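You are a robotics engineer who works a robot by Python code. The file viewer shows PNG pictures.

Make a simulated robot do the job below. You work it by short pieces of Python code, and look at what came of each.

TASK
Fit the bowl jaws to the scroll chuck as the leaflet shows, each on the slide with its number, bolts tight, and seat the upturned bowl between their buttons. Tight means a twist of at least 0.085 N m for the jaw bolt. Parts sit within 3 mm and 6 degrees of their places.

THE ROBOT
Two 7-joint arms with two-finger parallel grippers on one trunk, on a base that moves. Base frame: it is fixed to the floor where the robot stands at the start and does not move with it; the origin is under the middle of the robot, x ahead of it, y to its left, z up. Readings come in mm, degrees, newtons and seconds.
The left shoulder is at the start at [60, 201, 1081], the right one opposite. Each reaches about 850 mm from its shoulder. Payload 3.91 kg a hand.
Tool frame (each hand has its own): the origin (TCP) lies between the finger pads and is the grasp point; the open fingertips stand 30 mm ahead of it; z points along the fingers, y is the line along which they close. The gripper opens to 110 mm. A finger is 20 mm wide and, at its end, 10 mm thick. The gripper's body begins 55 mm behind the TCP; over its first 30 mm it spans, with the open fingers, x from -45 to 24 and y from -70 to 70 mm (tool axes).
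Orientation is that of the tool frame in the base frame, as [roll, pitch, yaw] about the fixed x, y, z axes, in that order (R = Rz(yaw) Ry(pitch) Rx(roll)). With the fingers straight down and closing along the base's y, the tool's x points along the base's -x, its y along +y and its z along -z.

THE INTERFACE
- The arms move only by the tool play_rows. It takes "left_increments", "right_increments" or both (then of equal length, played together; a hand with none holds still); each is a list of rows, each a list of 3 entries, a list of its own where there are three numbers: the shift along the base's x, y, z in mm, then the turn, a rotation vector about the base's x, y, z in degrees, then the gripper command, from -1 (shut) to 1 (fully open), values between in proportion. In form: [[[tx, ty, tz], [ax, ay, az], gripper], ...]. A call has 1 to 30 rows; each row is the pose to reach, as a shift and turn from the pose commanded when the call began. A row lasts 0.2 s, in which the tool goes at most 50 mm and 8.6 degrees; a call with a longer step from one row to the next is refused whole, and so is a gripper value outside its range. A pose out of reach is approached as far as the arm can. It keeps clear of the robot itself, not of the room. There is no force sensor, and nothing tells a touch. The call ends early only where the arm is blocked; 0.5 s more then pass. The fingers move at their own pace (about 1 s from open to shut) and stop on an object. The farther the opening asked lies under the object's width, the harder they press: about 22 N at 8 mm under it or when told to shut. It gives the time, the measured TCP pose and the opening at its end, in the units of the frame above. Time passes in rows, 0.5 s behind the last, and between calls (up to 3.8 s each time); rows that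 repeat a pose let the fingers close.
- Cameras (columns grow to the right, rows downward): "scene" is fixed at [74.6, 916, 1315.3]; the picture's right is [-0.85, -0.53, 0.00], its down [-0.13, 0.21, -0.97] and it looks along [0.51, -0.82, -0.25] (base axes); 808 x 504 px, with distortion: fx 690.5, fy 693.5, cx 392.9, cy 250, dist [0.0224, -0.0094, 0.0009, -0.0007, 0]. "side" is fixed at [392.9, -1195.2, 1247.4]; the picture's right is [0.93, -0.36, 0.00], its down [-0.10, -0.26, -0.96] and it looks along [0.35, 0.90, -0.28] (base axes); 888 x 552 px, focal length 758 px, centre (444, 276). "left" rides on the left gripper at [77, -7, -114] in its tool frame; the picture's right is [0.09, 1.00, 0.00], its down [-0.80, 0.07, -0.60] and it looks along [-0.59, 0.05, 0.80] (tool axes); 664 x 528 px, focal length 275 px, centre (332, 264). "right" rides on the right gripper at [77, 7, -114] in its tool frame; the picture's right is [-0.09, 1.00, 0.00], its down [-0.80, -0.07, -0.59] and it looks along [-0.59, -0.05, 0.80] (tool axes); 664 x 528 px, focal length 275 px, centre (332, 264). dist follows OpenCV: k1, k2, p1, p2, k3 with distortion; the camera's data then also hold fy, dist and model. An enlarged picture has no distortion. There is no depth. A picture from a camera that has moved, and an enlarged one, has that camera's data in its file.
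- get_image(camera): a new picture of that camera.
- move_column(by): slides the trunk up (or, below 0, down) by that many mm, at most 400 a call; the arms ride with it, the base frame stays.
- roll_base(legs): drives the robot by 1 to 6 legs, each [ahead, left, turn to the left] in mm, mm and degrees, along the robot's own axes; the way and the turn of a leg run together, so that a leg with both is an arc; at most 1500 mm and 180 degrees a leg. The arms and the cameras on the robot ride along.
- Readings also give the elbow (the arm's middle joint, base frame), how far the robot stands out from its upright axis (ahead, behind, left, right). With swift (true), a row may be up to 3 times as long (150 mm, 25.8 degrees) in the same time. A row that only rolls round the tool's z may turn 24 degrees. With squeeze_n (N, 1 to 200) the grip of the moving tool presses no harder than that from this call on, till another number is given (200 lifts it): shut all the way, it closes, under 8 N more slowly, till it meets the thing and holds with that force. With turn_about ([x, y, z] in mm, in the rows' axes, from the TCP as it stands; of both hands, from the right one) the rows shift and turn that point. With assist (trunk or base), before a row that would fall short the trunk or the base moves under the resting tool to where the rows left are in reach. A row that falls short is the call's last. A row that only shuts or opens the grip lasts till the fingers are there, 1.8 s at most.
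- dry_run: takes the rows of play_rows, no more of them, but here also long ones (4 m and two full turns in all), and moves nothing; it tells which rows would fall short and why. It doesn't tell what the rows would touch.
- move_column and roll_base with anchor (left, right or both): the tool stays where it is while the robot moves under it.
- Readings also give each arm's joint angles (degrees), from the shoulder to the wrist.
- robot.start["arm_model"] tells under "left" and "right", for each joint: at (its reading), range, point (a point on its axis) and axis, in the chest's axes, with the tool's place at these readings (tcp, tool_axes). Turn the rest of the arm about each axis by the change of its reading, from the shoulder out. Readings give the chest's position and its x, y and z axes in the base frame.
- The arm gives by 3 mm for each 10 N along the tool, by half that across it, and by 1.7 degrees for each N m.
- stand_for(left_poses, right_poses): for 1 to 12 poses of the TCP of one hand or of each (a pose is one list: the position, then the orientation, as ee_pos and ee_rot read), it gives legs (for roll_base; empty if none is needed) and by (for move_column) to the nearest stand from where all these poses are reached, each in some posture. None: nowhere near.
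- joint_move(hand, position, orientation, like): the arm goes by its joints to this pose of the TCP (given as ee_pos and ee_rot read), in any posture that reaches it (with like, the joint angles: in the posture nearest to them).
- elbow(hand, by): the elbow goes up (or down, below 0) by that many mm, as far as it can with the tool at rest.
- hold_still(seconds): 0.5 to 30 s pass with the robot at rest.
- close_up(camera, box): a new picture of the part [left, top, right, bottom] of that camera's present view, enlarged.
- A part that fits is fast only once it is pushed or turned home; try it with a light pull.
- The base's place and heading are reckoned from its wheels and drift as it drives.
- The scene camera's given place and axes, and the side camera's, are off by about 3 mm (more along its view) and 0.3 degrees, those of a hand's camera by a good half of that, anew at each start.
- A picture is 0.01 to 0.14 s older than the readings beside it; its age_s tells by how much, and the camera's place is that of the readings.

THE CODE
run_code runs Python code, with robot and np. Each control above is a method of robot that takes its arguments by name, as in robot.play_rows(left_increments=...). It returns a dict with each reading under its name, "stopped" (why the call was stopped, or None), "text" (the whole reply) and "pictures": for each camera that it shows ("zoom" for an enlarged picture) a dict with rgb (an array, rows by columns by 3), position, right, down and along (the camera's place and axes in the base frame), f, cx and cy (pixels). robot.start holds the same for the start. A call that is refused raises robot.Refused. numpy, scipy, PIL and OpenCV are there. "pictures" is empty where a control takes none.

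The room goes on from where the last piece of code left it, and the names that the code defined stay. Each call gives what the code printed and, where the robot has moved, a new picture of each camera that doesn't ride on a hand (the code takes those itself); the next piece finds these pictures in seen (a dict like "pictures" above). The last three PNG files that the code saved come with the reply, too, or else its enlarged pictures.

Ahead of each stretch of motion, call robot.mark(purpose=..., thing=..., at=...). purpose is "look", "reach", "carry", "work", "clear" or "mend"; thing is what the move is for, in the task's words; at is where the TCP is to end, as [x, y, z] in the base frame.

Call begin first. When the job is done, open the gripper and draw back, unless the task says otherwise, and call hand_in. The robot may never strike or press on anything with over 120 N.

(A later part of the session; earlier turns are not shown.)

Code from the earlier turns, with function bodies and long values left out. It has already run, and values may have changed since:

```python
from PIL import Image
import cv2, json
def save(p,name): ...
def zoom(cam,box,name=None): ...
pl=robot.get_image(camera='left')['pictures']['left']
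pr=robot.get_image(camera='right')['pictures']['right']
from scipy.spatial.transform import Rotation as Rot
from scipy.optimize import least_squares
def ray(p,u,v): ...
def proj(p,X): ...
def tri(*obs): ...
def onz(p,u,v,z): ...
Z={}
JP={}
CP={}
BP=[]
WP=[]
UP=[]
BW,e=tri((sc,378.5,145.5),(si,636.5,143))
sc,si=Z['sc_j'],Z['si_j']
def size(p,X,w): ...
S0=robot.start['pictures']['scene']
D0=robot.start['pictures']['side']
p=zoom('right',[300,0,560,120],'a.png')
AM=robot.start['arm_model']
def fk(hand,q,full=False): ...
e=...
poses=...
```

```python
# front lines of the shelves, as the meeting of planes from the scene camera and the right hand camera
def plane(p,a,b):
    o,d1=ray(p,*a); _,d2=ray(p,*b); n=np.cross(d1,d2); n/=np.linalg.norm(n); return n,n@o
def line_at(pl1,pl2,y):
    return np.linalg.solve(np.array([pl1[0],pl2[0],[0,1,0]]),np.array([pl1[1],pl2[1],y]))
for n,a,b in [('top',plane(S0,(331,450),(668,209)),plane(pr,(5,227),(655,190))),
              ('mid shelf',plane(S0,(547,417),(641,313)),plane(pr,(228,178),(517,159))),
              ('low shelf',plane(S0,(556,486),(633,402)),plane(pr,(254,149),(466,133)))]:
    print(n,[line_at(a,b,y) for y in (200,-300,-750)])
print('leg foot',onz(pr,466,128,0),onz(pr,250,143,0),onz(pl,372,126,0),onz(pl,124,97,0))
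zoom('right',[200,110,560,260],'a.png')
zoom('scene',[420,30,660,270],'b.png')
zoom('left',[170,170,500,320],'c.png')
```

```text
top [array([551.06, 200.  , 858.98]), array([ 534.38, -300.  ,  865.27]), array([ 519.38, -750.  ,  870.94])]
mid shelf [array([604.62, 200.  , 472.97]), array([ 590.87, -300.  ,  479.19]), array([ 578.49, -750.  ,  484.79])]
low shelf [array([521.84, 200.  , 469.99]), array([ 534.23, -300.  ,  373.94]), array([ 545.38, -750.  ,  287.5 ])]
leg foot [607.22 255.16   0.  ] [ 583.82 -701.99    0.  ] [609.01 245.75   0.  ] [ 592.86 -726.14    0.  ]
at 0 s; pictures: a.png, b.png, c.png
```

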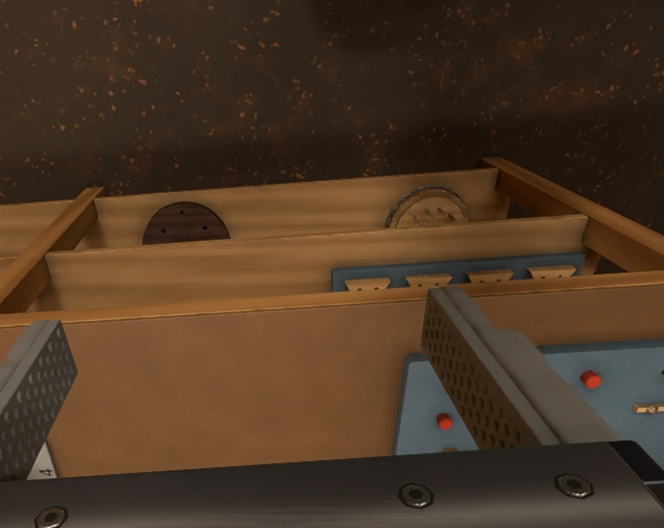

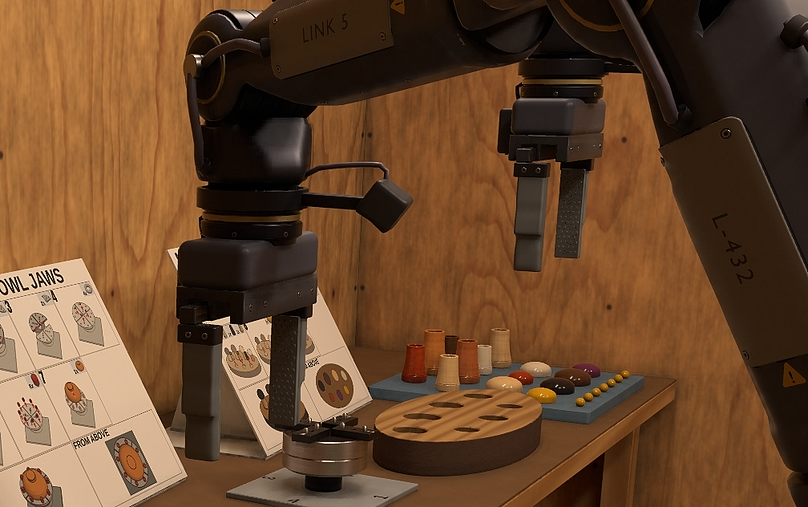

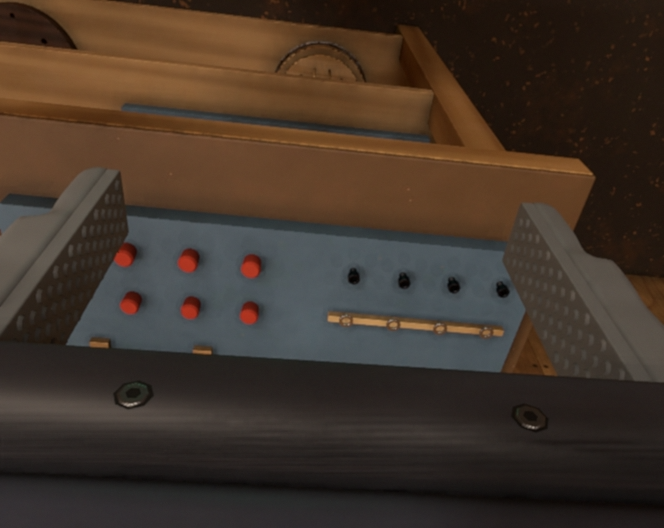

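```python
for x in (900,950,1000,1050,1100,1200):
    r=robot.stand_for(left_poses=[[x,190,920,180,0,180]]); print(x,r['legs'],r['by'])
r=robot.stand_for(left_poses=[[937,87,930,180,0,178],[809,195,930,180,0,178],[756,-727,985,180,0,180],[797,-693,985,180,0,180]]); print(r['legs'],r['by'])
Z['sc_f']=zoom('scene',[400,175,535,259],'a.png')
Z['si_f']=zoom('side',[140,90,288,182],'b.png')
Z['l_f']=zoom('left',[190,160,480,330],'c.png')
```

```text
900 [[300.0, 0.0, 0.0], [0.0, 0.0, -15.0]] 0.0
950 [[300.0, 0.0, 0.0], [0.0, 0.0, -15.0]] 0.0
1000 [[300.0, 150.0, 0.0], [0.0, 0.0, -90.0]] 0.0
1050 [[600.0, 600.0, 0.0], [0.0, 0.0, -60.0]] 0.0
1100 [[675.0, 600.0, 0.0], [0.0, 0.0, -60.0]] 0.0
1200 [[750.0, 600.0, 0.0], [0.0, 0.0, -60.0]] 0.0
[[225.0, -300.0, 0.0], [0.0, 0.0, -60.0]] 0.0
at 0 s; pictures: scene, side, a.png, b.png, c.png
```

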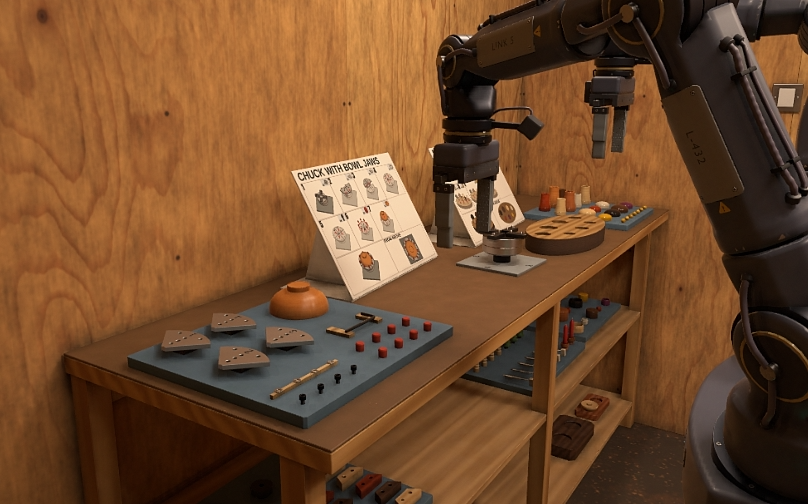

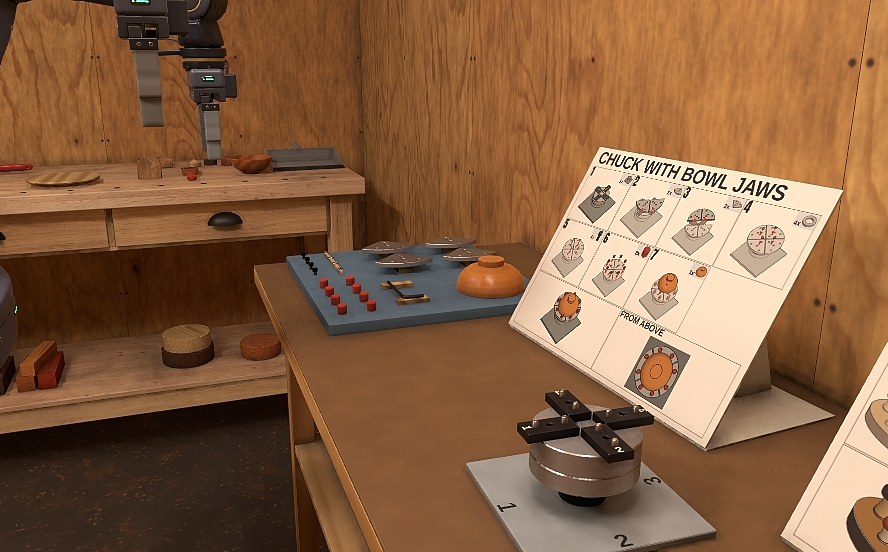

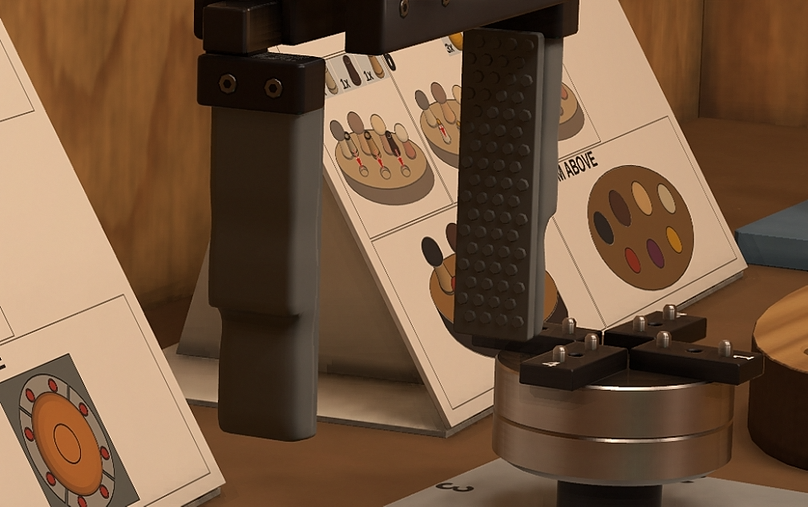

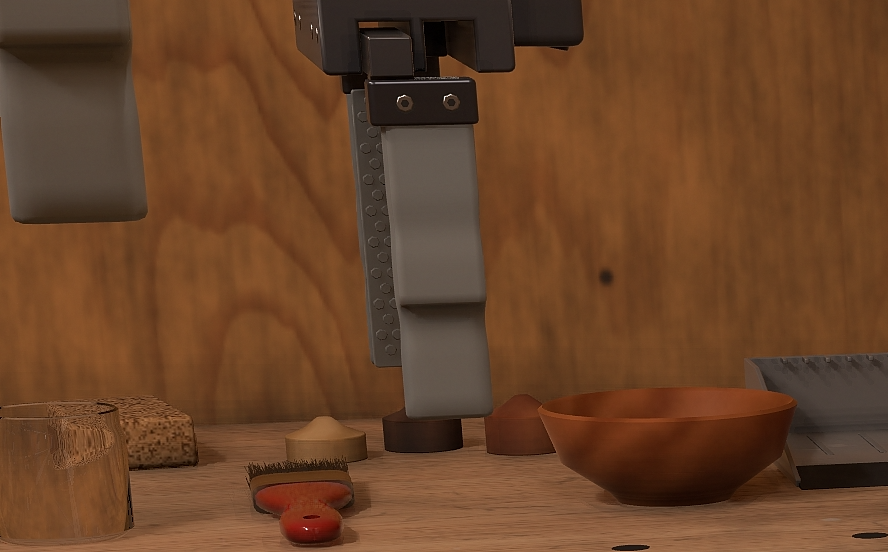

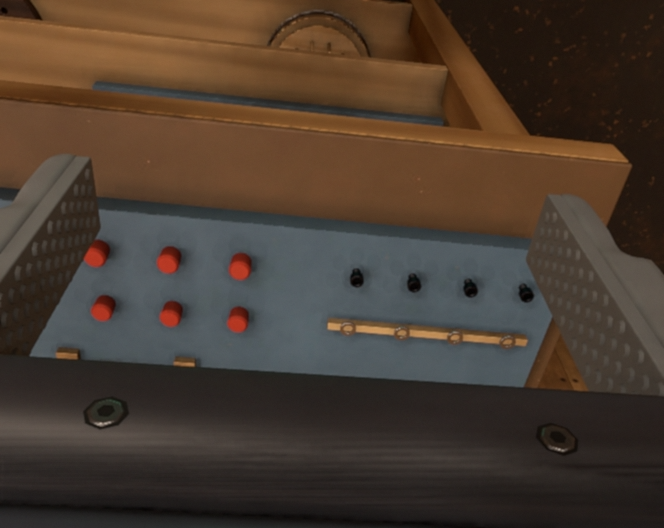

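```python
def RM(rpy): return Rot.from_euler('xyz',rpy,degrees=True).as_matrix()
def finger_edges(gap,top=-10):
    E=[]
    for s in(1,-1):
        y0=s*gap/2;y1=s*(gap/2+10)
        c=[(-10,y0),(10,y0),(10,y1),(-10,y1)]
        for i in range(4):
            a=c[i];b=c[(i+1)%4]
            E.append(((*a,30),(*b,30))); E.append(((*a,30),(*a,top)))
    return np.array(E,float)
def draw(p,segs=(),pts=(),name=None,col=(0,255,0),img=None,sc=1):
    im=np.ascontiguousarray(p['rgb'].copy()) if img is None else img
    if sc!=1 and img is None: im=cv2.resize(im,None,fx=sc,fy=sc,interpolation=cv2.INTER_CUBIC)
    f=lambda a: tuple(int(round(((t+.5)*sc-.5)*16)) for t in a)
    for s in segs:
        a,b=proj(p,s); cv2.line(im,f(a),f(b),col,1,cv2.LINE_AA,4)
    for X in pts:
        a=proj(p,X); cv2.circle(im,f(a),24,col,-1,cv2.LINE_AA,4)
    if name: Image.fromarray(im).save(name)
    return im
st=robot.start
P0=np.array(st['left_ee_pos']);R0=RM(st['left_ee_rot'])
E=finger_edges(110.2)@R0.T+P0
draw(Z['sc_f'],E,name='a.png');draw(Z['si_f'],E,name='b.png');draw(Z['l_f'],E,pts=BP+WP+UP,name='c.png')
```

```text
at 0 s; pictures: a.png, b.png, c.png
```

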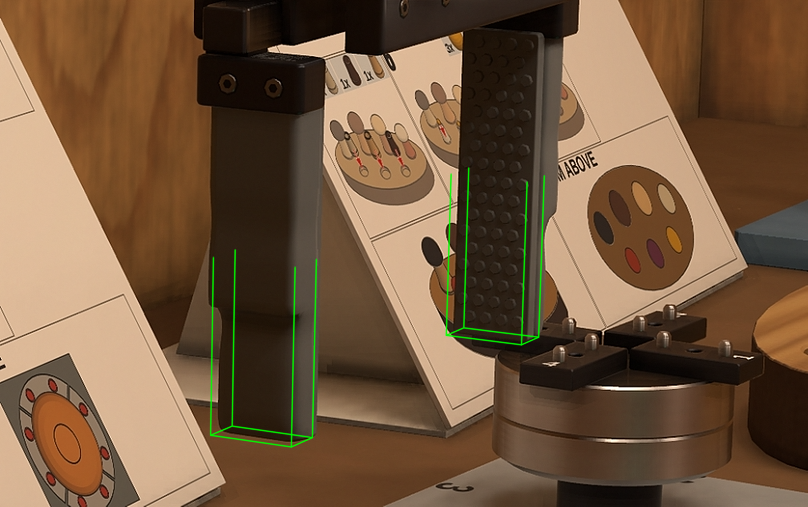

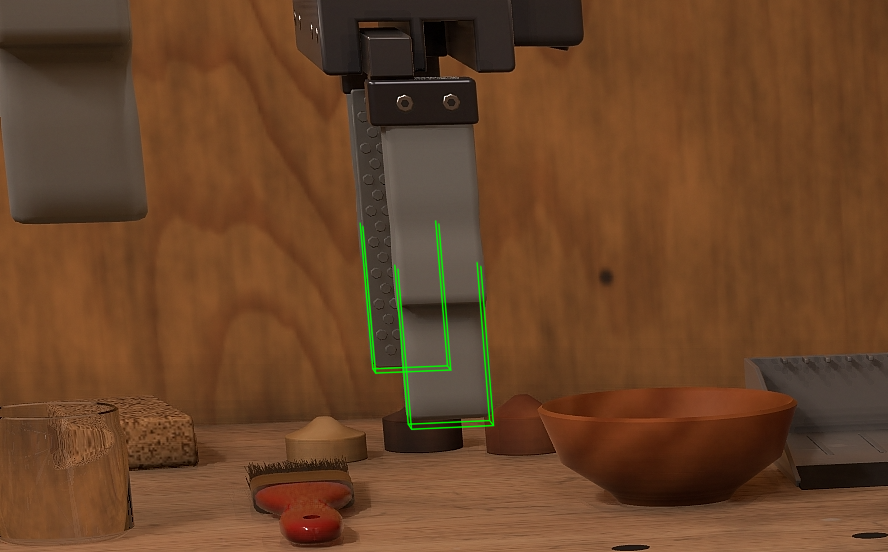

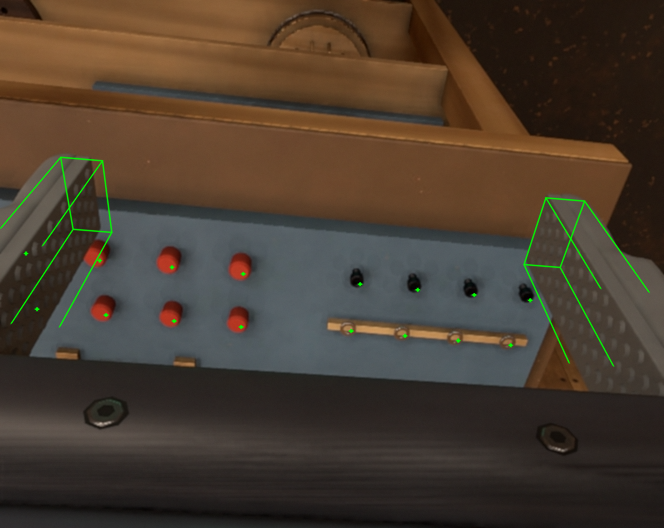

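```python
LOG=[]
def show(r,keys=('time','stopped','left_ee_pos','left_ee_rot','left_finger_gap','left_joint angles','chest position')):
    print({k:r.get(k) for k in keys})
robot.mark(purpose='reach',thing='bowl jaw 1',at=[695,-445,1123])
r=robot.roll_base(legs=[[0,0,-35],[342,-35,0]])
print(r['text']); last=r
```

```text
time: 4.0
left_ee_pos: [703.8, -431.5, 1124.7]
left_ee_rot: [180.0, 0.0, 145.9]
left_finger_gap: 110.2
left_joint angles: [-28.7, 30.9, -3.8, 77.8, -16.4, 80.5, 29.3]
left_elbow: [561.2, -155.6, 1382.0]
right_ee_pos: [414.5, -702.0, 1209.8]
right_ee_rot: [179.9, 0.0, 145.9]
right_finger_gap: 110.0
right_joint angles: [38.8, 5.3, 44.3, 83.3, -23.7, 94.4, 3.9]
right_elbow: [144.9, -546.0, 1389.4]
trunk travel left (down, up): [-525.0, 65.0]
robot x, y, heading: [264.3, -219.2, -33.9]
stands out: [532.0, 287.0, 296.0, 400.0]
chest position: [264.1, -221.4, 1080.8]
chest axes: [[0.8286, -0.5598, -0.0008], [0.5598, 0.8286, 0.0003], [0.0005, -0.0007, 1.0]]
at 4 s; pictures: scene, side
```

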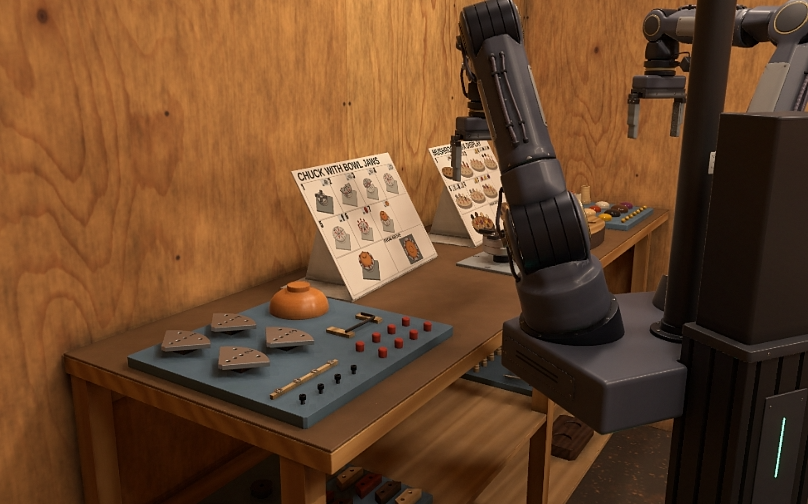

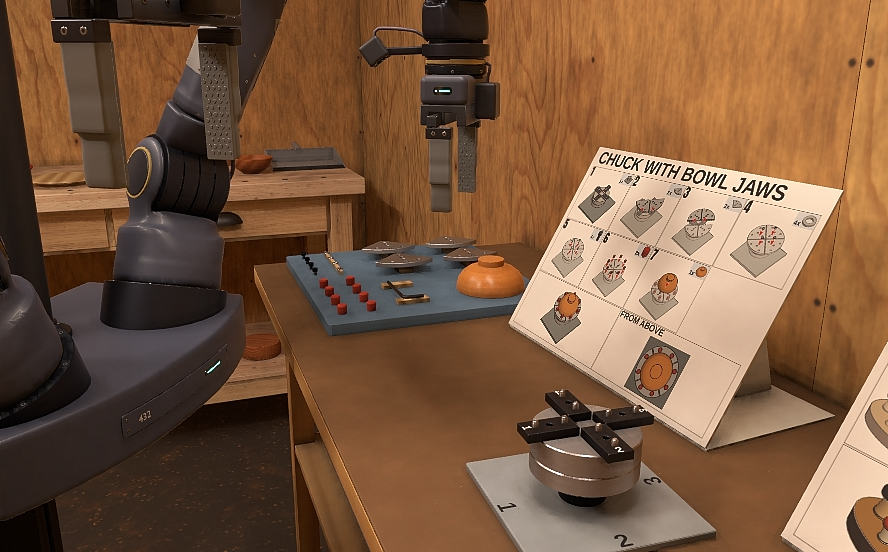

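```python
print('chest corner',tri((seen['scene'],503,324),(seen['side'],244,300)))
def Rd(yaw): return RM([180,0,yaw])
class St: pass
H=St(); H.p=np.array(last['left_ee_pos'],float); H.yaw=145.9; H.gap=110.
def g_of(gap): return float(np.clip(gap/55.-1,-1,1))
def blend(P,rad):
    # polyline with rounded corners; P rows are x,y,z,yaw,gap
    out=[P[0]]
    for i in range(1,len(P)-1):
        a,b,c=P[i-1],P[i],P[i+1]
        la=np.linalg.norm((b-a)[:3])+1e-9; lc=np.linalg.norm((c-b)[:3])+1e-9
        r=rad[i-1] if hasattr(rad,'__len__') else rad
        s=b+(a-b)*min(r/la,.5); e=b+(c-b)*min(r/lc,.5)
        for t in np.linspace(0,1,12): out.append((1-t)**2*s+2*t*(1-t)*b+t*t*e)
    out.append(P[-1]); out=np.array(out)
    D=[out[0]]
    for a,b in zip(out[:-1],out[1:]):
        n=max(1,int(max(np.linalg.norm((b-a)[:3]),abs(b[3]-a[3]))/0.5))
        D+= [a+(b-a)*k/n for k in range(1,n+1)]
    return np.array(D)
def plan(wps,v=44,w=8.0,rad=40,acc=14,v0=4,v1=3):
    P=np.array([[*H.p,H.yaw,H.gap]]+[list(x) for x in wps],float)
    D=blend(P,rad); d=np.diff(D,axis=0)
    ds=np.maximum(np.maximum(np.linalg.norm(d[:,:3],axis=1),np.abs(d[:,3])*v/w),1e-6)
    s=np.concatenate([[0],np.cumsum(ds)]); sm=(s[1:]+s[:-1])/2
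    vel=np.minimum(v,np.minimum(np.sqrt(v0**2+2*acc*sm),np.sqrt(v1**2+1.2*acc*(s[-1]-sm))))
    t=np.concatenate([[0],np.cumsum(ds/vel)]); n=max(1,int(np.ceil(t[-1]-1e-6)))
    tt=np.linspace(0,t[-1],n+1)[1:]
    return np.stack([np.interp(tt,t,D[:,k]) for k in range(5)],1)
def to_rows(Q):
    return [[[float(a) for a in q[:3]-H.p],[0.,0.,float(q[3]-H.yaw)],g_of(q[4])] for q in Q]
def play(Q,dry=False,**kw):
    global last
    Q=np.array(Q,float)
    if dry:
        i=np.unique(np.linspace(0,len(Q)-1,min(30,len(Q))).round().astype(int))
        r=robot.dry_run(left_increments=to_rows(Q[i])); print(r['text']); return r
    for c in np.array_split(Q,int(np.ceil(len(Q)/30))):
        r=robot.play_rows(left_increments=to_rows(c),**kw); last=r
        H.p=c[-1,:3].copy(); H.yaw=c[-1,3]; H.gap=c[-1,4]
        LOG.append((H.p.copy(),H.yaw,H.gap,{k:r[k] for k in r if k not in('pictures','text')}))
        if r['stopped']: print('STOPPED',r['stopped'],r['text']); raise RuntimeError('stopped')
    return r
def rep():
    r=last; print('t',r['time'],'cmd',H.p,round(H.yaw,2),'| read',r['left_ee_pos'],r['left_ee_rot'],'gap',r['left_finger_gap'],'q',r['left_joint angles'],'chest z',r['chest position'][2])
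Q=plan([[905,130,1020,178.4,86],[939,194,975,178.4,86],[939,194,940,178.4,86]],rad=[60,25])
print(len(Q)); play(Q,dry=True)
```

```text
chest corner (array([ 499.13, -115.66,  906.79]), [0.3, 0.3])
20
every row is in reach
at 4 s; pictures: scene, side
```

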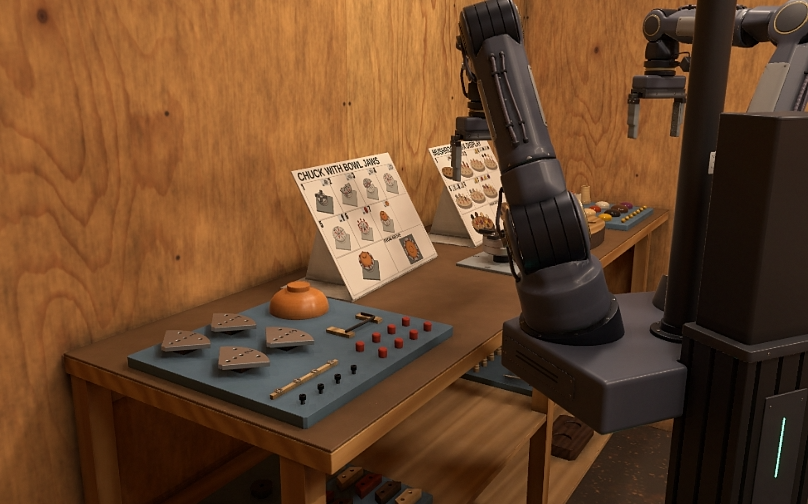

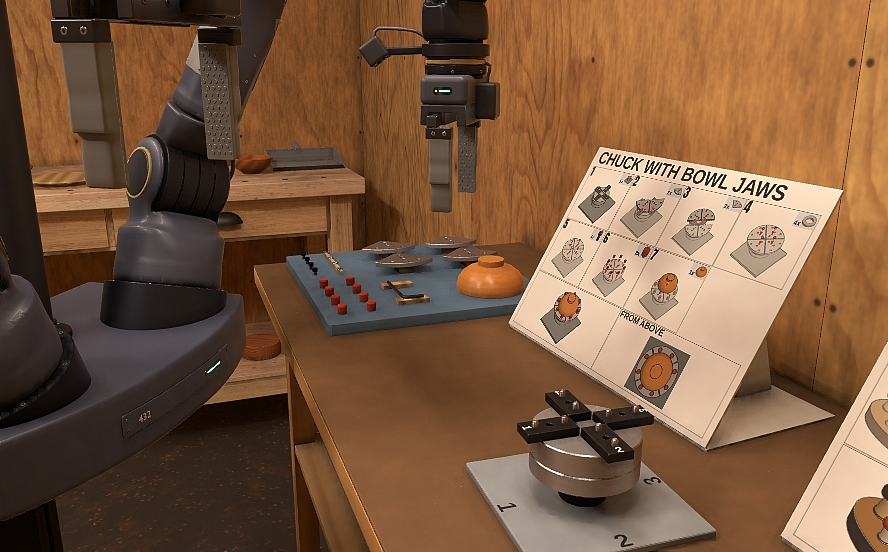

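```python
robot.mark(purpose='reach',thing='bowl jaw 1',at=[939,194,916])
play(Q); rep()
def zat(cam,X,w,name=None,base=None):
    # enlarged picture centred on world point X, w pixels wide
    p=base or {'scene':S0,'side':D0}.get(cam) or robot.get_image(camera=cam)['pictures'][cam]
    u,v=proj(p,X); Hh,W=p['rgb'].shape[:2]; h=w*Hh/W
    l=min(max(u-w/2,0),W-w); t=min(max(v-h/2,0),Hh-h)
    return zoom(cam,[int(round(l)),int(round(t)),int(round(l+w)),int(round(t+h))],name)
def fing(P=None,yaw=None,gap=None):
    P=H.p if P is None else P
    return finger_edges(last['left_finger_gap'] if gap is None else gap)@Rd(H.yaw if yaw is None else yaw).T+P
a=zat('scene',[939,194,905],135); b=zat('side',[939,194,905],148); c=zat('left',[939,194,895],220)
draw(a,fing(),JP[1],'a.png');draw(b,fing(),JP[1],'b.png');draw(c,fing(),JP[1],'c.png');
```

```text
t 8.9 cmd [939. 194. 940.] 178.4 | read [939.8, 193.1, 940.2] [179.9, 0.1, 178.2] gap 86.0 q [49.2, 43.4, -25.1, 50.6, 9.3, 70.1, -34.7] chest z 1081.6
at 9 s; pictures: scene, side, a.png, b.png, c.png
```

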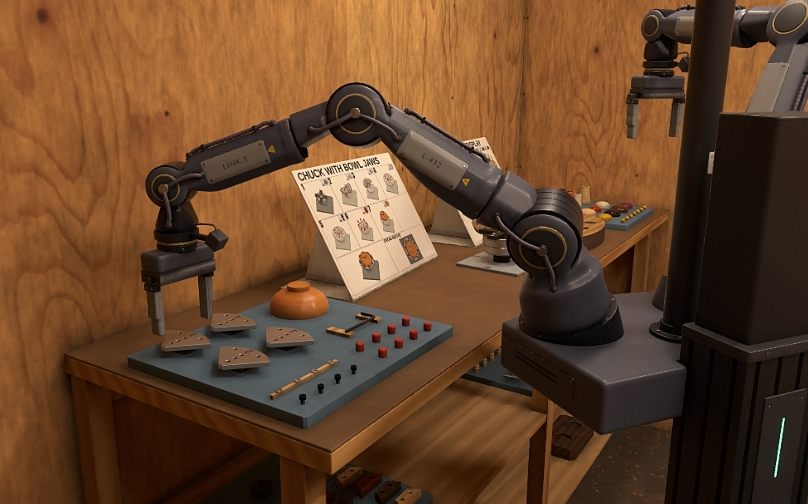

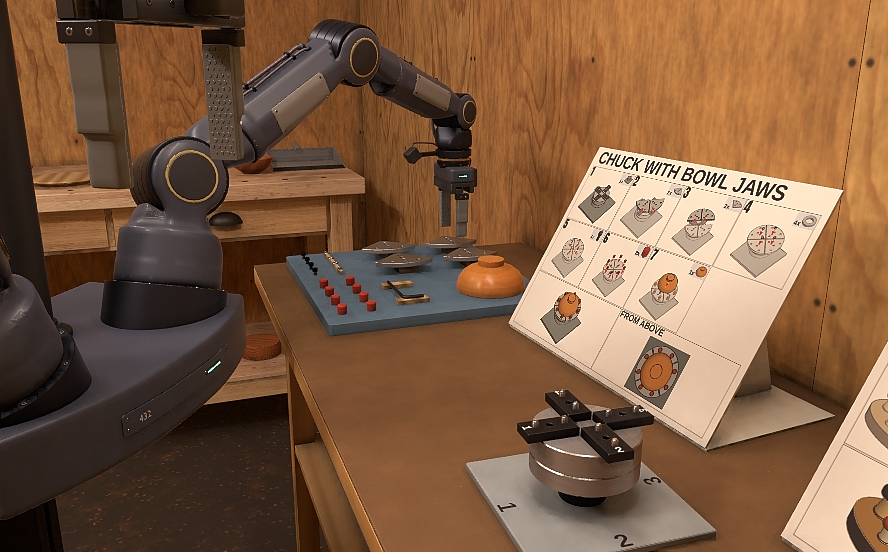

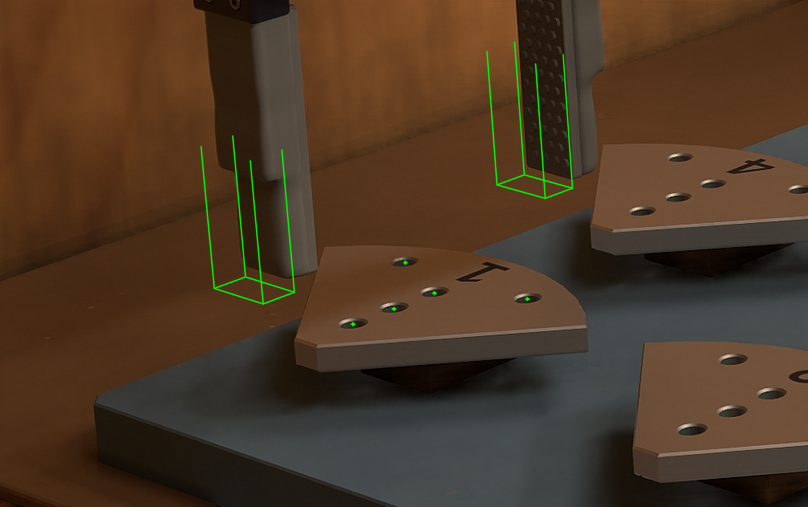

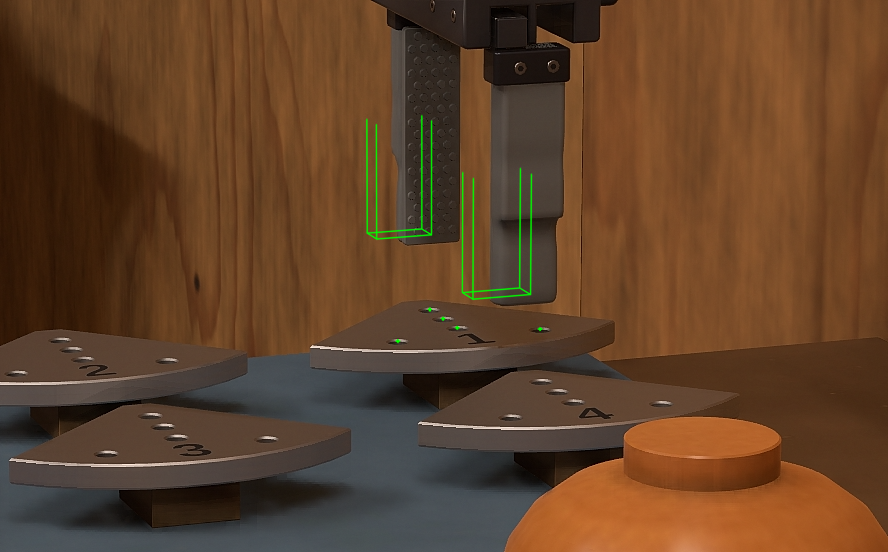

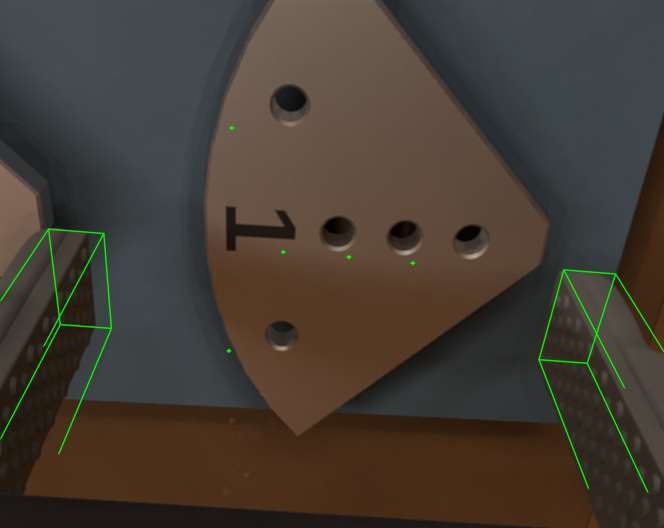

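```python
CAL1=dict(P=H.p.copy(),yaw=H.yaw,gap=86.,scene=a,side=b,left=c)
full=robot.get_image(camera='left')['pictures']['left']; CAL1['full']=full
f1=zat('left',H.p+Rd(H.yaw)@[0,-46,25],110,base=full); f2=zat('left',H.p+Rd(H.yaw)@[0,46,25],110,base=full)
CAL1['f1']=f1;CAL1['f2']=f2
def crop(im,box,s):
    l,t,r,b=box; return cv2.resize(im[t:b,l:r],None,fx=s,fy=s,interpolation=cv2.INTER_CUBIC)
def bright(im,g=0.6): return (255*(im/255.)**g).astype(np.uint8)
Image.fromarray(bright(np.hstack([f1['rgb'],f2['rgb']]))).save('a.png')
A=zat('scene',[945,181,935],135); B=zat('side',[945,181,935],148); CAL1['scene2']=A; CAL1['side2']=B
Image.fromarray(bright(crop(A['rgb'],(160,0,680,420),2))).save('b.png')
Image.fromarray(bright(crop(B['rgb'],(300,60,600,400),3))).save('c.png')
```

```text
at 9 s; pictures: a.png, b.png, c.png
```

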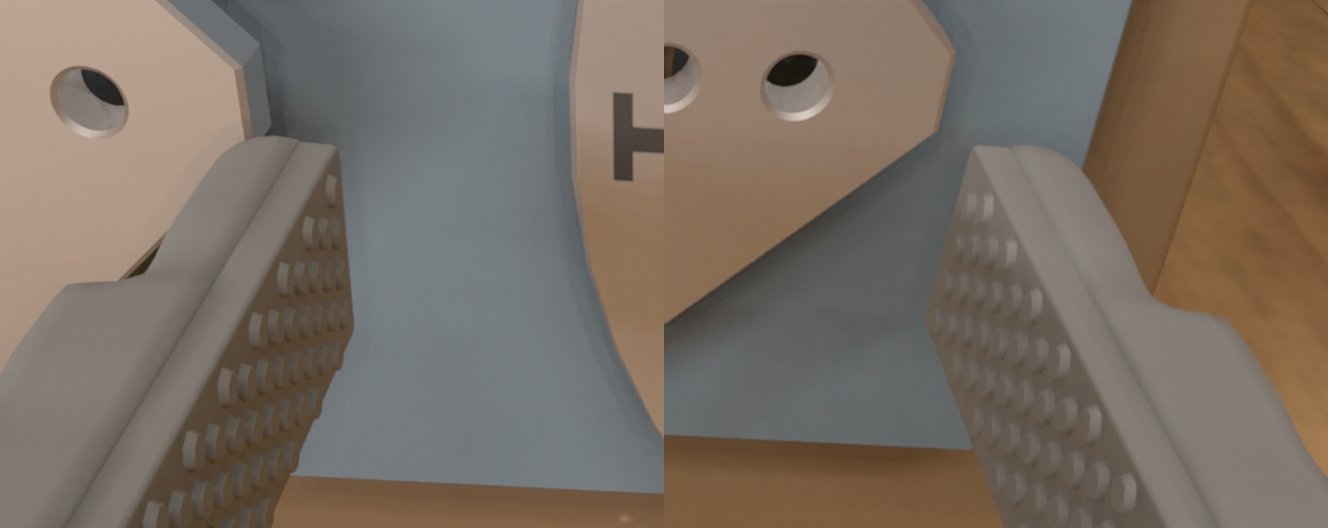

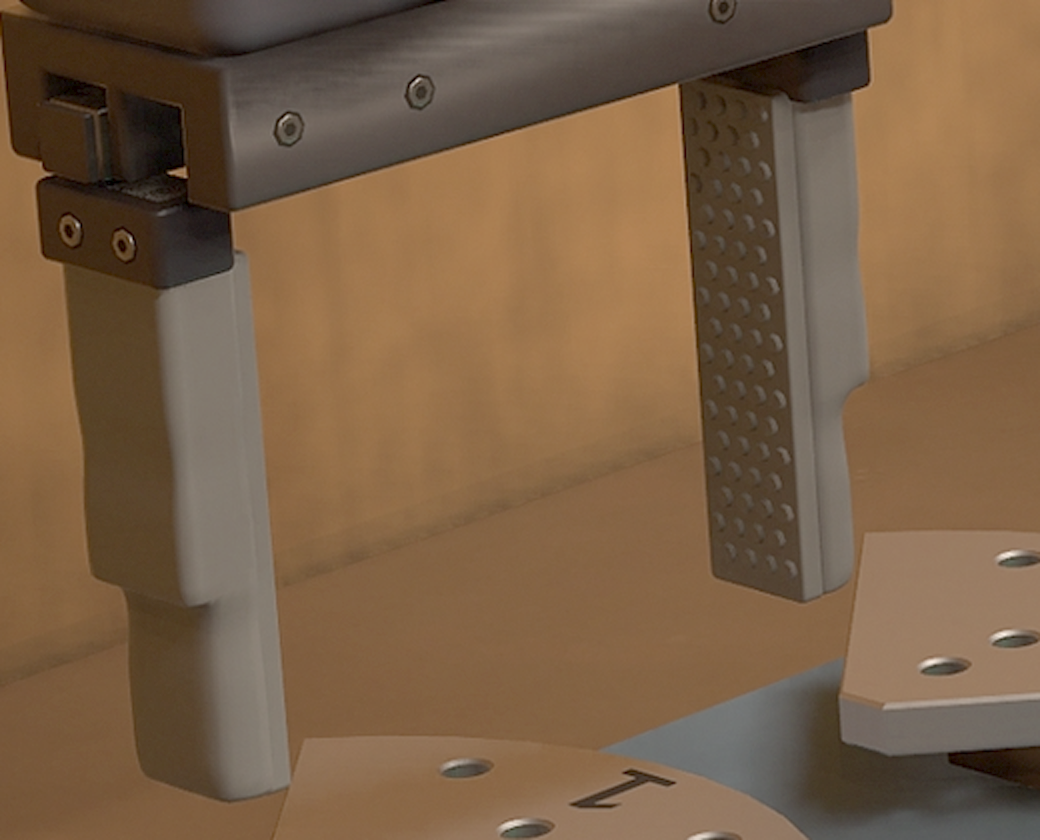

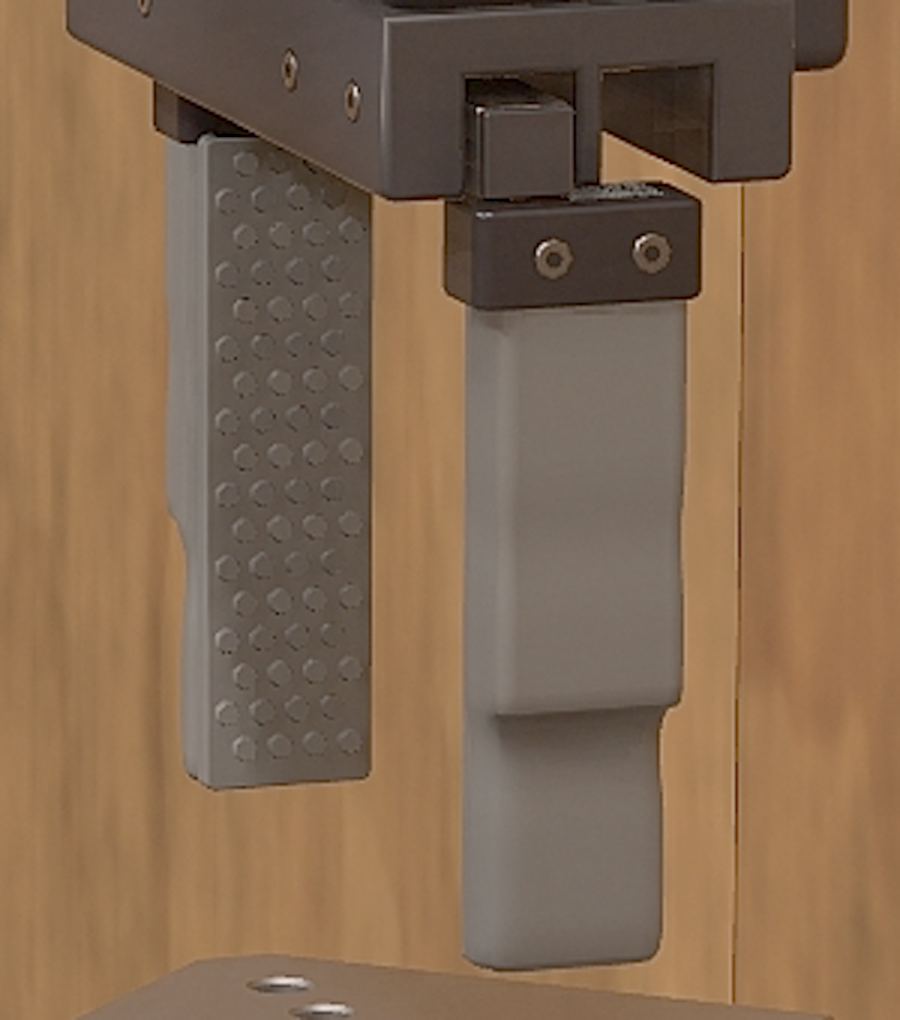

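```python
from scipy.ndimage import map_coordinates, gaussian_filter
def uncrop(X,Y,l,t,s): return (l+(X+.5)/s-.5,t+(Y+.5)/s-.5)
def samp(p,X,sm=0.6):
    key='_f%.1f'%sm
    if key not in p: p[key]=np.stack([gaussian_filter(p['rgb'][...,k].astype(float),sm) for k in range(3)],-1)
    uv=np.atleast_2d(proj(p,X.reshape(-1,3)))
    return np.stack([map_coordinates(p[key][...,k],[uv[:,1],uv[:,0]],order=1,mode='nearest') for k in range(3)],-1).reshape(*X.shape[:-1],3)
def fit_circle(p,X0,r,search=1.5,d=0.15,arc=(0,360),rs=(0,),pw=0.5,n=48):
    th=np.radians(np.linspace(arc[0],arc[1],n,endpoint=False)); U=np.stack([np.cos(th),np.sin(th),0*th],1)
    c=np.array(X0,float); best=None
    for step,rg in ((0.15,search),(0.03,0.2)):
        g=np.arange(-rg,rg+1e-9,step); G=np.stack(np.meshgrid(g,g,[0.],indexing='ij'),-1).reshape(-1,3)+c
        best=None
        for dr in rs:
            I1=samp(p,G[:,None]+U*(r+dr+d)); I0=samp(p,G[:,None]+U*(r+dr-d))
            s=(np.linalg.norm(I1-I0,axis=-1)**pw).mean(1); i=s.argmax()
            if best is None or s[i]>best[0]: best=(s[i],G[i],r+dr)
        c=best[1]
    return c,best[2],best[0]
def circ(X,r,n=32):
    th=np.linspace(0,2*np.pi,n+1); P=np.array(X)+r*np.stack([np.cos(th),np.sin(th),0*th],1)
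    return [np.array([P[i],P[i+1]]) for i in range(n)]
sA=lambda X,Y:uncrop(X,Y,160,0,2); sB=lambda X,Y:uncrop(X,Y,300,60,3)
def feats(x):
    dl,w,ba,bb,bz,xs,y1,y2,zs=x[4:]
    return [(A,sA(713,577),(-w,-43-dl,30)),(A,sA(804,602),(w,-43-dl,30)),(A,sA(290,789),(w,43+dl,30)),
      (A,sA(70,230),(-ba,bb,bz)),(A,sA(123,244),(ba,bb,bz)),(A,sA(289,128),(xs,y1,zs)),(A,sA(420,91),(xs,y2,zs)),(A,sA(722,8),(xs,-y2,zs)),
      (B,sB(212,790),(w,43+dl,30)),(B,sB(371,778),(-w,43+dl,30)),(B,sB(553,258),(ba,-bb,bz)),(B,sB(652,253),(-ba,-bb,bz)),
      (B,sB(352,101),(xs,-y1,zs)),(B,sB(290,69),(xs,-y2,zs))]
def res(x):
    R=RM([180,0,x[3]]); return np.concatenate([proj(p,R@np.array(t)+x[:3])-np.array(uv) for p,uv,t in feats(x)])
s=least_squares(res,[945,181,940,178.4,0.6,10,6,60,-45,24,52,32,-62]); print(s.x,np.abs(s.fun).max(),s.fun.round(1)); X1=s.x
HANDF=s.x[4:]
```

```text
[943.91 179.81 940.09 177.2    0.82   9.55   5.52  59.17 -49.    23.59  45.7   25.08 -64.51] 1.4664153847756438 [ 0.9  0.1  0.4  0.6  0.5 -0.3  0.2  1.   0.3  1.2  0.1  1.1 -0.3  1.1 -0.5 -0.3  0.7 -0.4  0.7 -0.2  0.5 -1.2  0.4 -1.5 -0.2 -1.3 -0.1 -0.9]
at 9 s; pictures: none, as the robot has not moved
```

```python
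JM=np.array([[22,0,0],[36,0,0],[50,0,0],[60.98,-25.26,0],[60.98,25.26,0]],float)
def Rz(a): return Rot.from_euler('z',a,degrees=True).as_matrix()
def fit_jaw_pts(P):
    f=lambda x:((JM@Rz(x[3]).T+x[:3])-P).ravel()
    s=least_squares(f,[*P[0],-90]); return s.x,np.abs(s.fun).max()
JW={}
for k in JP:
    JW[k],e=fit_jaw_pts(JP[k]); print(k,JW[k],e)
def jaw_holes(w): return JM@Rz(w[3]).T+w[:3]
# hand camera model: place and axes in the tool frame
def axes(p): return np.array([p['right'],p['down'],p['along']],float).T
def orth(M):
    u,_,vt=np.linalg.svd(M); return u@vt
CAM=St(); CAM.t=np.array([77,-7,-114.]); CAM.R=orth(RM(robot.start['left_ee_rot']).T@axes(pl))
print(CAM.R.T, RM(robot.start['left_ee_rot']).T@(pl['position']-P0))
def hc(p,P,R,cam=None):
    cam=cam or CAM
    if np.ndim(R)==0: R=Rd(R)
    q=dict(p); M=R@cam.R; q['position']=np.array(P)+R@cam.t; q['right'],q['down'],q['along']=M.T
    return q
cf=hc(CAL1['full'],X1[:3],X1[3]); 
allp=np.vstack([jaw_holes(JW[k]) for k in JW])
draw(cf,fing(X1[:3],X1[3]),list(allp)+BP+WP+UP,'a.png',sc=2)
cz=hc(c,X1[:3],X1[3]); draw(cz,fing(X1[:3],X1[3]),allp,'b.png',sc=2);
```

```text
1 [940.23 233.47 890.01 -91.47] 0.1449765199365345
2 [810.09 236.27 889.95 -91.36] 0.2760945655851401
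3 [807.9  131.24 889.86 -91.58] 0.14860666295635383
4 [937.66 128.34 889.9  -91.24] 0.2685249446564768
[[ 0.09  1.    0.  ]
 [-0.8   0.07 -0.6 ]
 [-0.59  0.05  0.8 ]] [  77.3    -5.9  -114.19]
at 9 s; pictures: a.png, b.png
```

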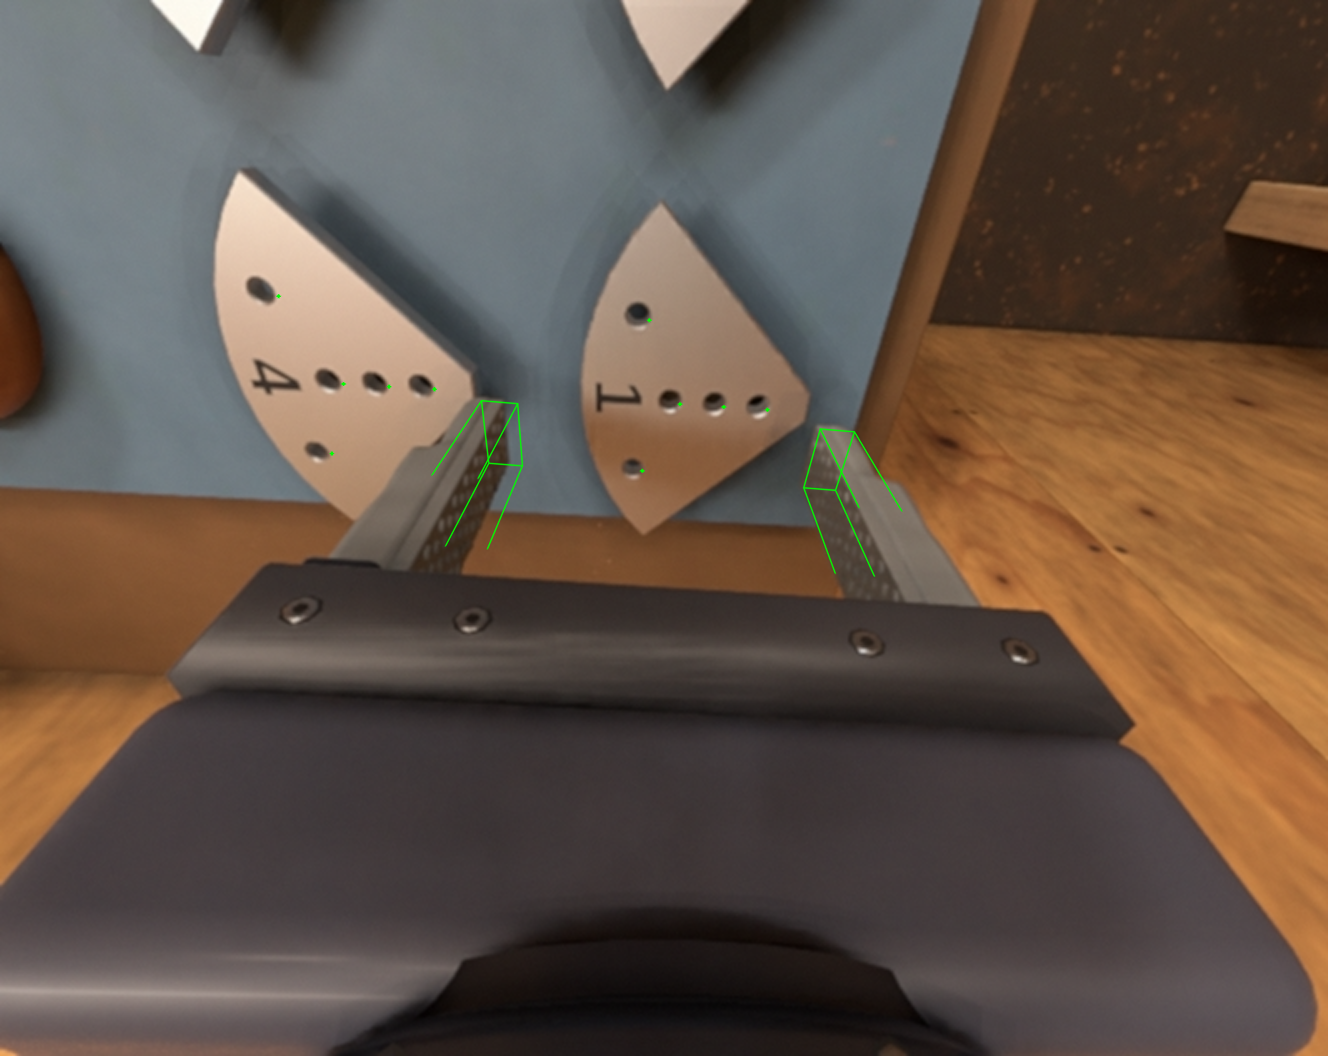

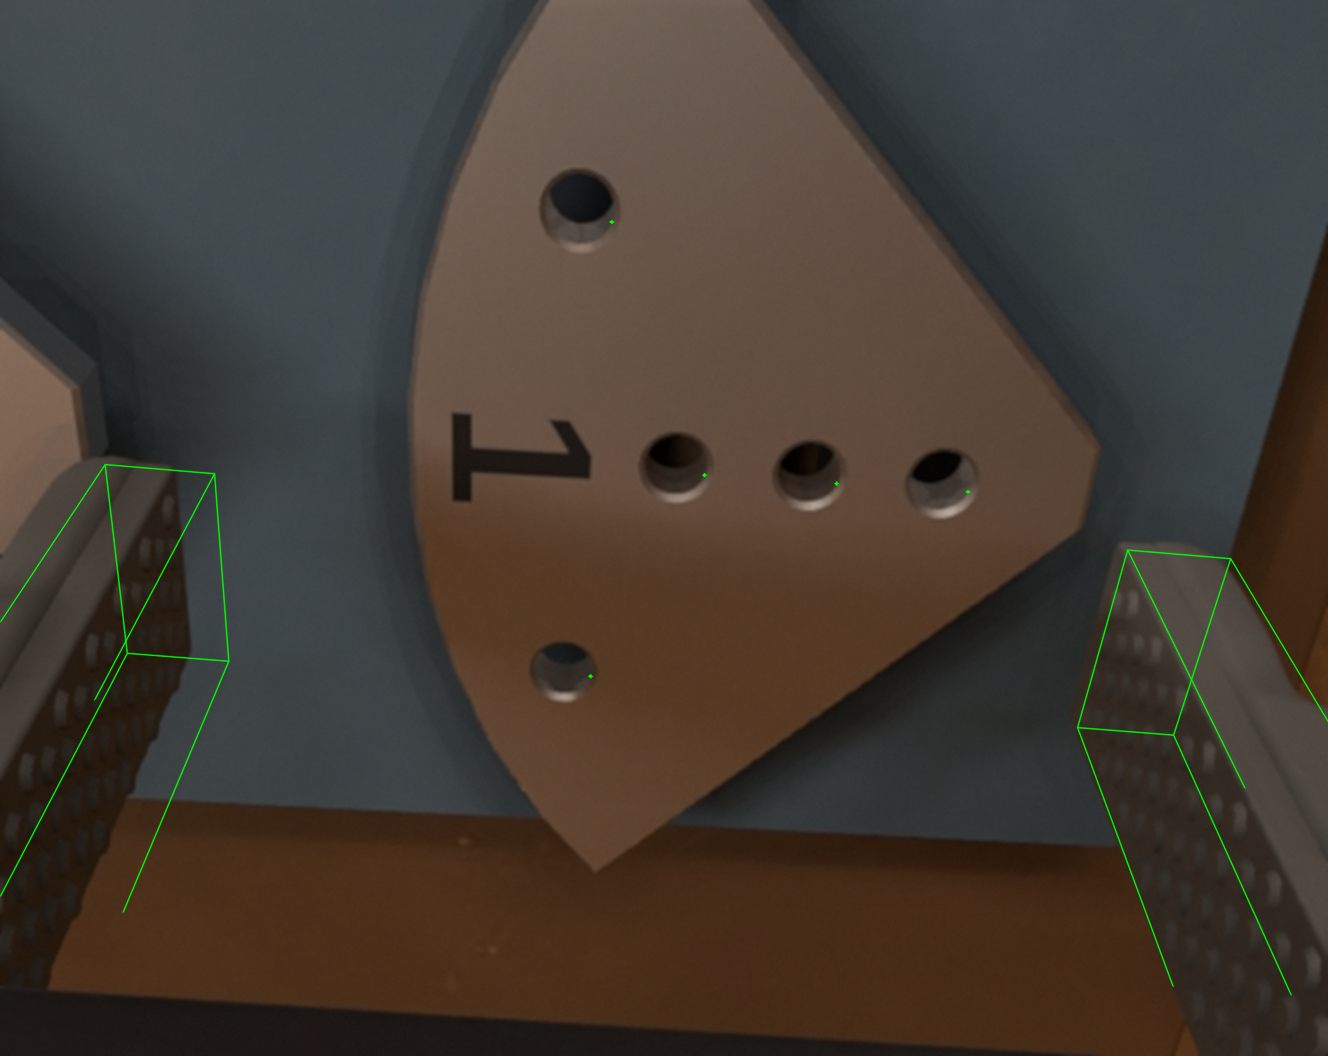

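```python
for k in JW:
    mid=jaw_holes(JW[k]).mean(0); JW[k][3]=-91.35; JW[k][:3]+=mid-jaw_holes(JW[k]).mean(0)
j4=zoom('left',[95,110,260,241]); CAL1['j4']=j4
obs=[]
for img,k in ((c,1),(j4,4)):
    q=hc(img,X1[:3],X1[3])
    for X in jaw_holes(JW[k]):
        cc,rr,ss=fit_circle(q,X+[-0.8,-3,0],3.8,search=2.2,rs=(-.1,0,.1,.2))
        obs.append((img,proj(q,cc),X)); print(k,cc-X,rr,round(ss,2))
def toolobs():
    dl,w=HANDF[:2]; xs,y1,y2,zs=HANDF[5:]
    return [(f1,(339,148),(w,-43-dl,30)),(f1,(354,329),(-w,-43-dl,30)),(f2,(310,149),(w,43+dl,30)),(f2,(263,324),(-w,43+dl,30))]
def mkcam(x):
    cam=St(); cam.t=np.array([77,-7,-114.])+x[:3]; cam.R=Rot.from_rotvec(np.radians(x[3:6])).as_matrix()@CAM0; return cam
CAM0=CAM.R.copy()
def res(x,verbose=False):
    cam=mkcam(x); P=X1[:3]+x[6:9]; R=RM([180+x[10],x[11],X1[3]+x[9]]); out=[]
    for img,uv,X in obs: out.append((proj(hc(img,P,R,cam),X)-uv)/img['f']*170/0.1)
    for img,uv,t in toolobs(): out.append((proj(hc(img,P,R,cam),P+R@np.array(t))-np.array(uv))/img['f']*170/0.2)
    out.append(x[:3]/2);out.append(x[3:6]/0.25);out.append(x[6:9]/0.4);out.append(x[9:10]/0.3);out.append(x[10:]/0.12)
    return np.concatenate(out)
s=least_squares(res,np.zeros(12)); print(s.x); print(s.fun.round(1))
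```

```text
1 [-0.68 -2.82  0.  ] 3.9 5.26
1 [-0.68 -2.91  0.  ] 3.9 5.32
1 [-0.65 -2.97  0.  ] 3.9 5.28
1 [-0.89 -3.    0.  ] 3.9 5.37
1 [-0.47 -3.15  0.  ] 3.9 4.46
4 [-0.62 -3.81  0.  ] 3.9 6.92
4 [-0.56 -4.05  0.  ] 3.9 7.14
4 [-0.53 -4.35  0.  ] 4.0 7.28
4 [-0.92 -4.44  0.  ] 3.9 8.11
4 [-0.14 -4.65  0.  ] 3.9 6.37
[-1.5   1.32  1.52 -0.28  0.08 -0.09 -0.1   0.73  0.2   0.01 -0.12 -0.02]
[ 0.4 -0.1  0.4  0.  -0.  -0.1 -0.2  0.   0.2  0.5 -0.5  0.3 -0.4 -0.1  0.2 -0.3  0.1  0.2  0.3 -0.4 -0.2  0.   0.3  0.2 -0.2  0.6 -0.8 -0.9 -0.8  0.7  0.8
 -1.1  0.3 -0.4 -0.3  1.8  0.5  0.  -1.  -0.2]
at 9 s; pictures: 058_zoom.png
```

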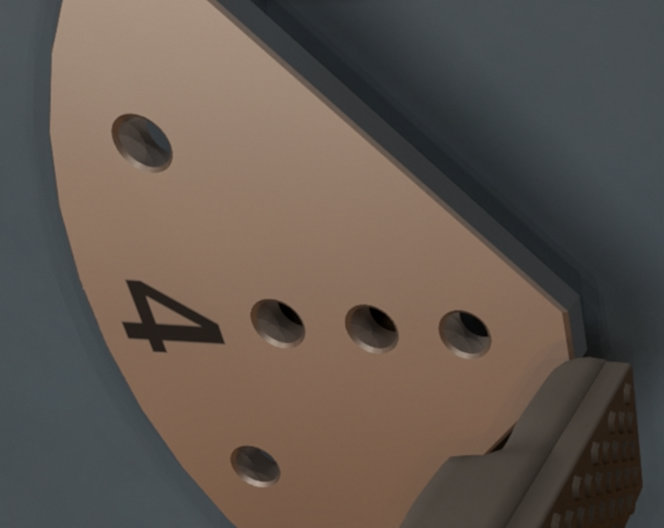

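```python
CAM=mkcam(s.x); Pw=X1[:3]+s.x[6:9]; Yw=X1[3]+s.x[9]; Rw=RM([180+s.x[10],s.x[11],Yw])
q=hc(c,Pw,Rw); w1=JW[1]
for uv in [(409,440),(1099,448),(1082,528),(596,871)]:
    print(Rz(-w1[3])@(onz(q,*uncrop(*uv,0,0,2),w1[2]-0.6)-w1[:3]))
H.p=Pw.copy(); H.yaw=Yw; H.dth=1.1
def to_rows(Q):
    return [[[float(a) for a in Rz(H.dth)@(q[:3]-H.p)],[0.,0.,float(q[3]-H.yaw)],g_of(q[4])] for q in Q]
def grip(gap,n=1,**kw):
    return play([[*H.p,H.yaw,gap]]*n,**kw)
G=w1[:3]+Rz(w1[3])@[42,0,0]; print(G)
yw=w1[3]+270
Q=plan([[G[0],G[1],930,yw,86],[G[0],G[1],913.5,yw,86]],v=12,rad=6,acc=6); print(Q)
```

```text
[77.75 -1.04 -0.6 ]
[ 6.29 -4.71 -0.6 ]
[ 6.1   4.34 -0.6 ]
[56.09 53.7  -0.6 ]
[939.15 191.48 890.01]
[[942.28 184.11 936.92 177.68  86.  ]
 [939.86 189.8  930.78 178.43  86.  ]
 [939.15 191.48 922.94 178.65  86.  ]
 [939.15 191.48 917.07 178.65  86.  ]
 [939.15 191.48 913.5  178.65  86.  ]]
at 9 s; pictures: none, as the robot has not moved
```

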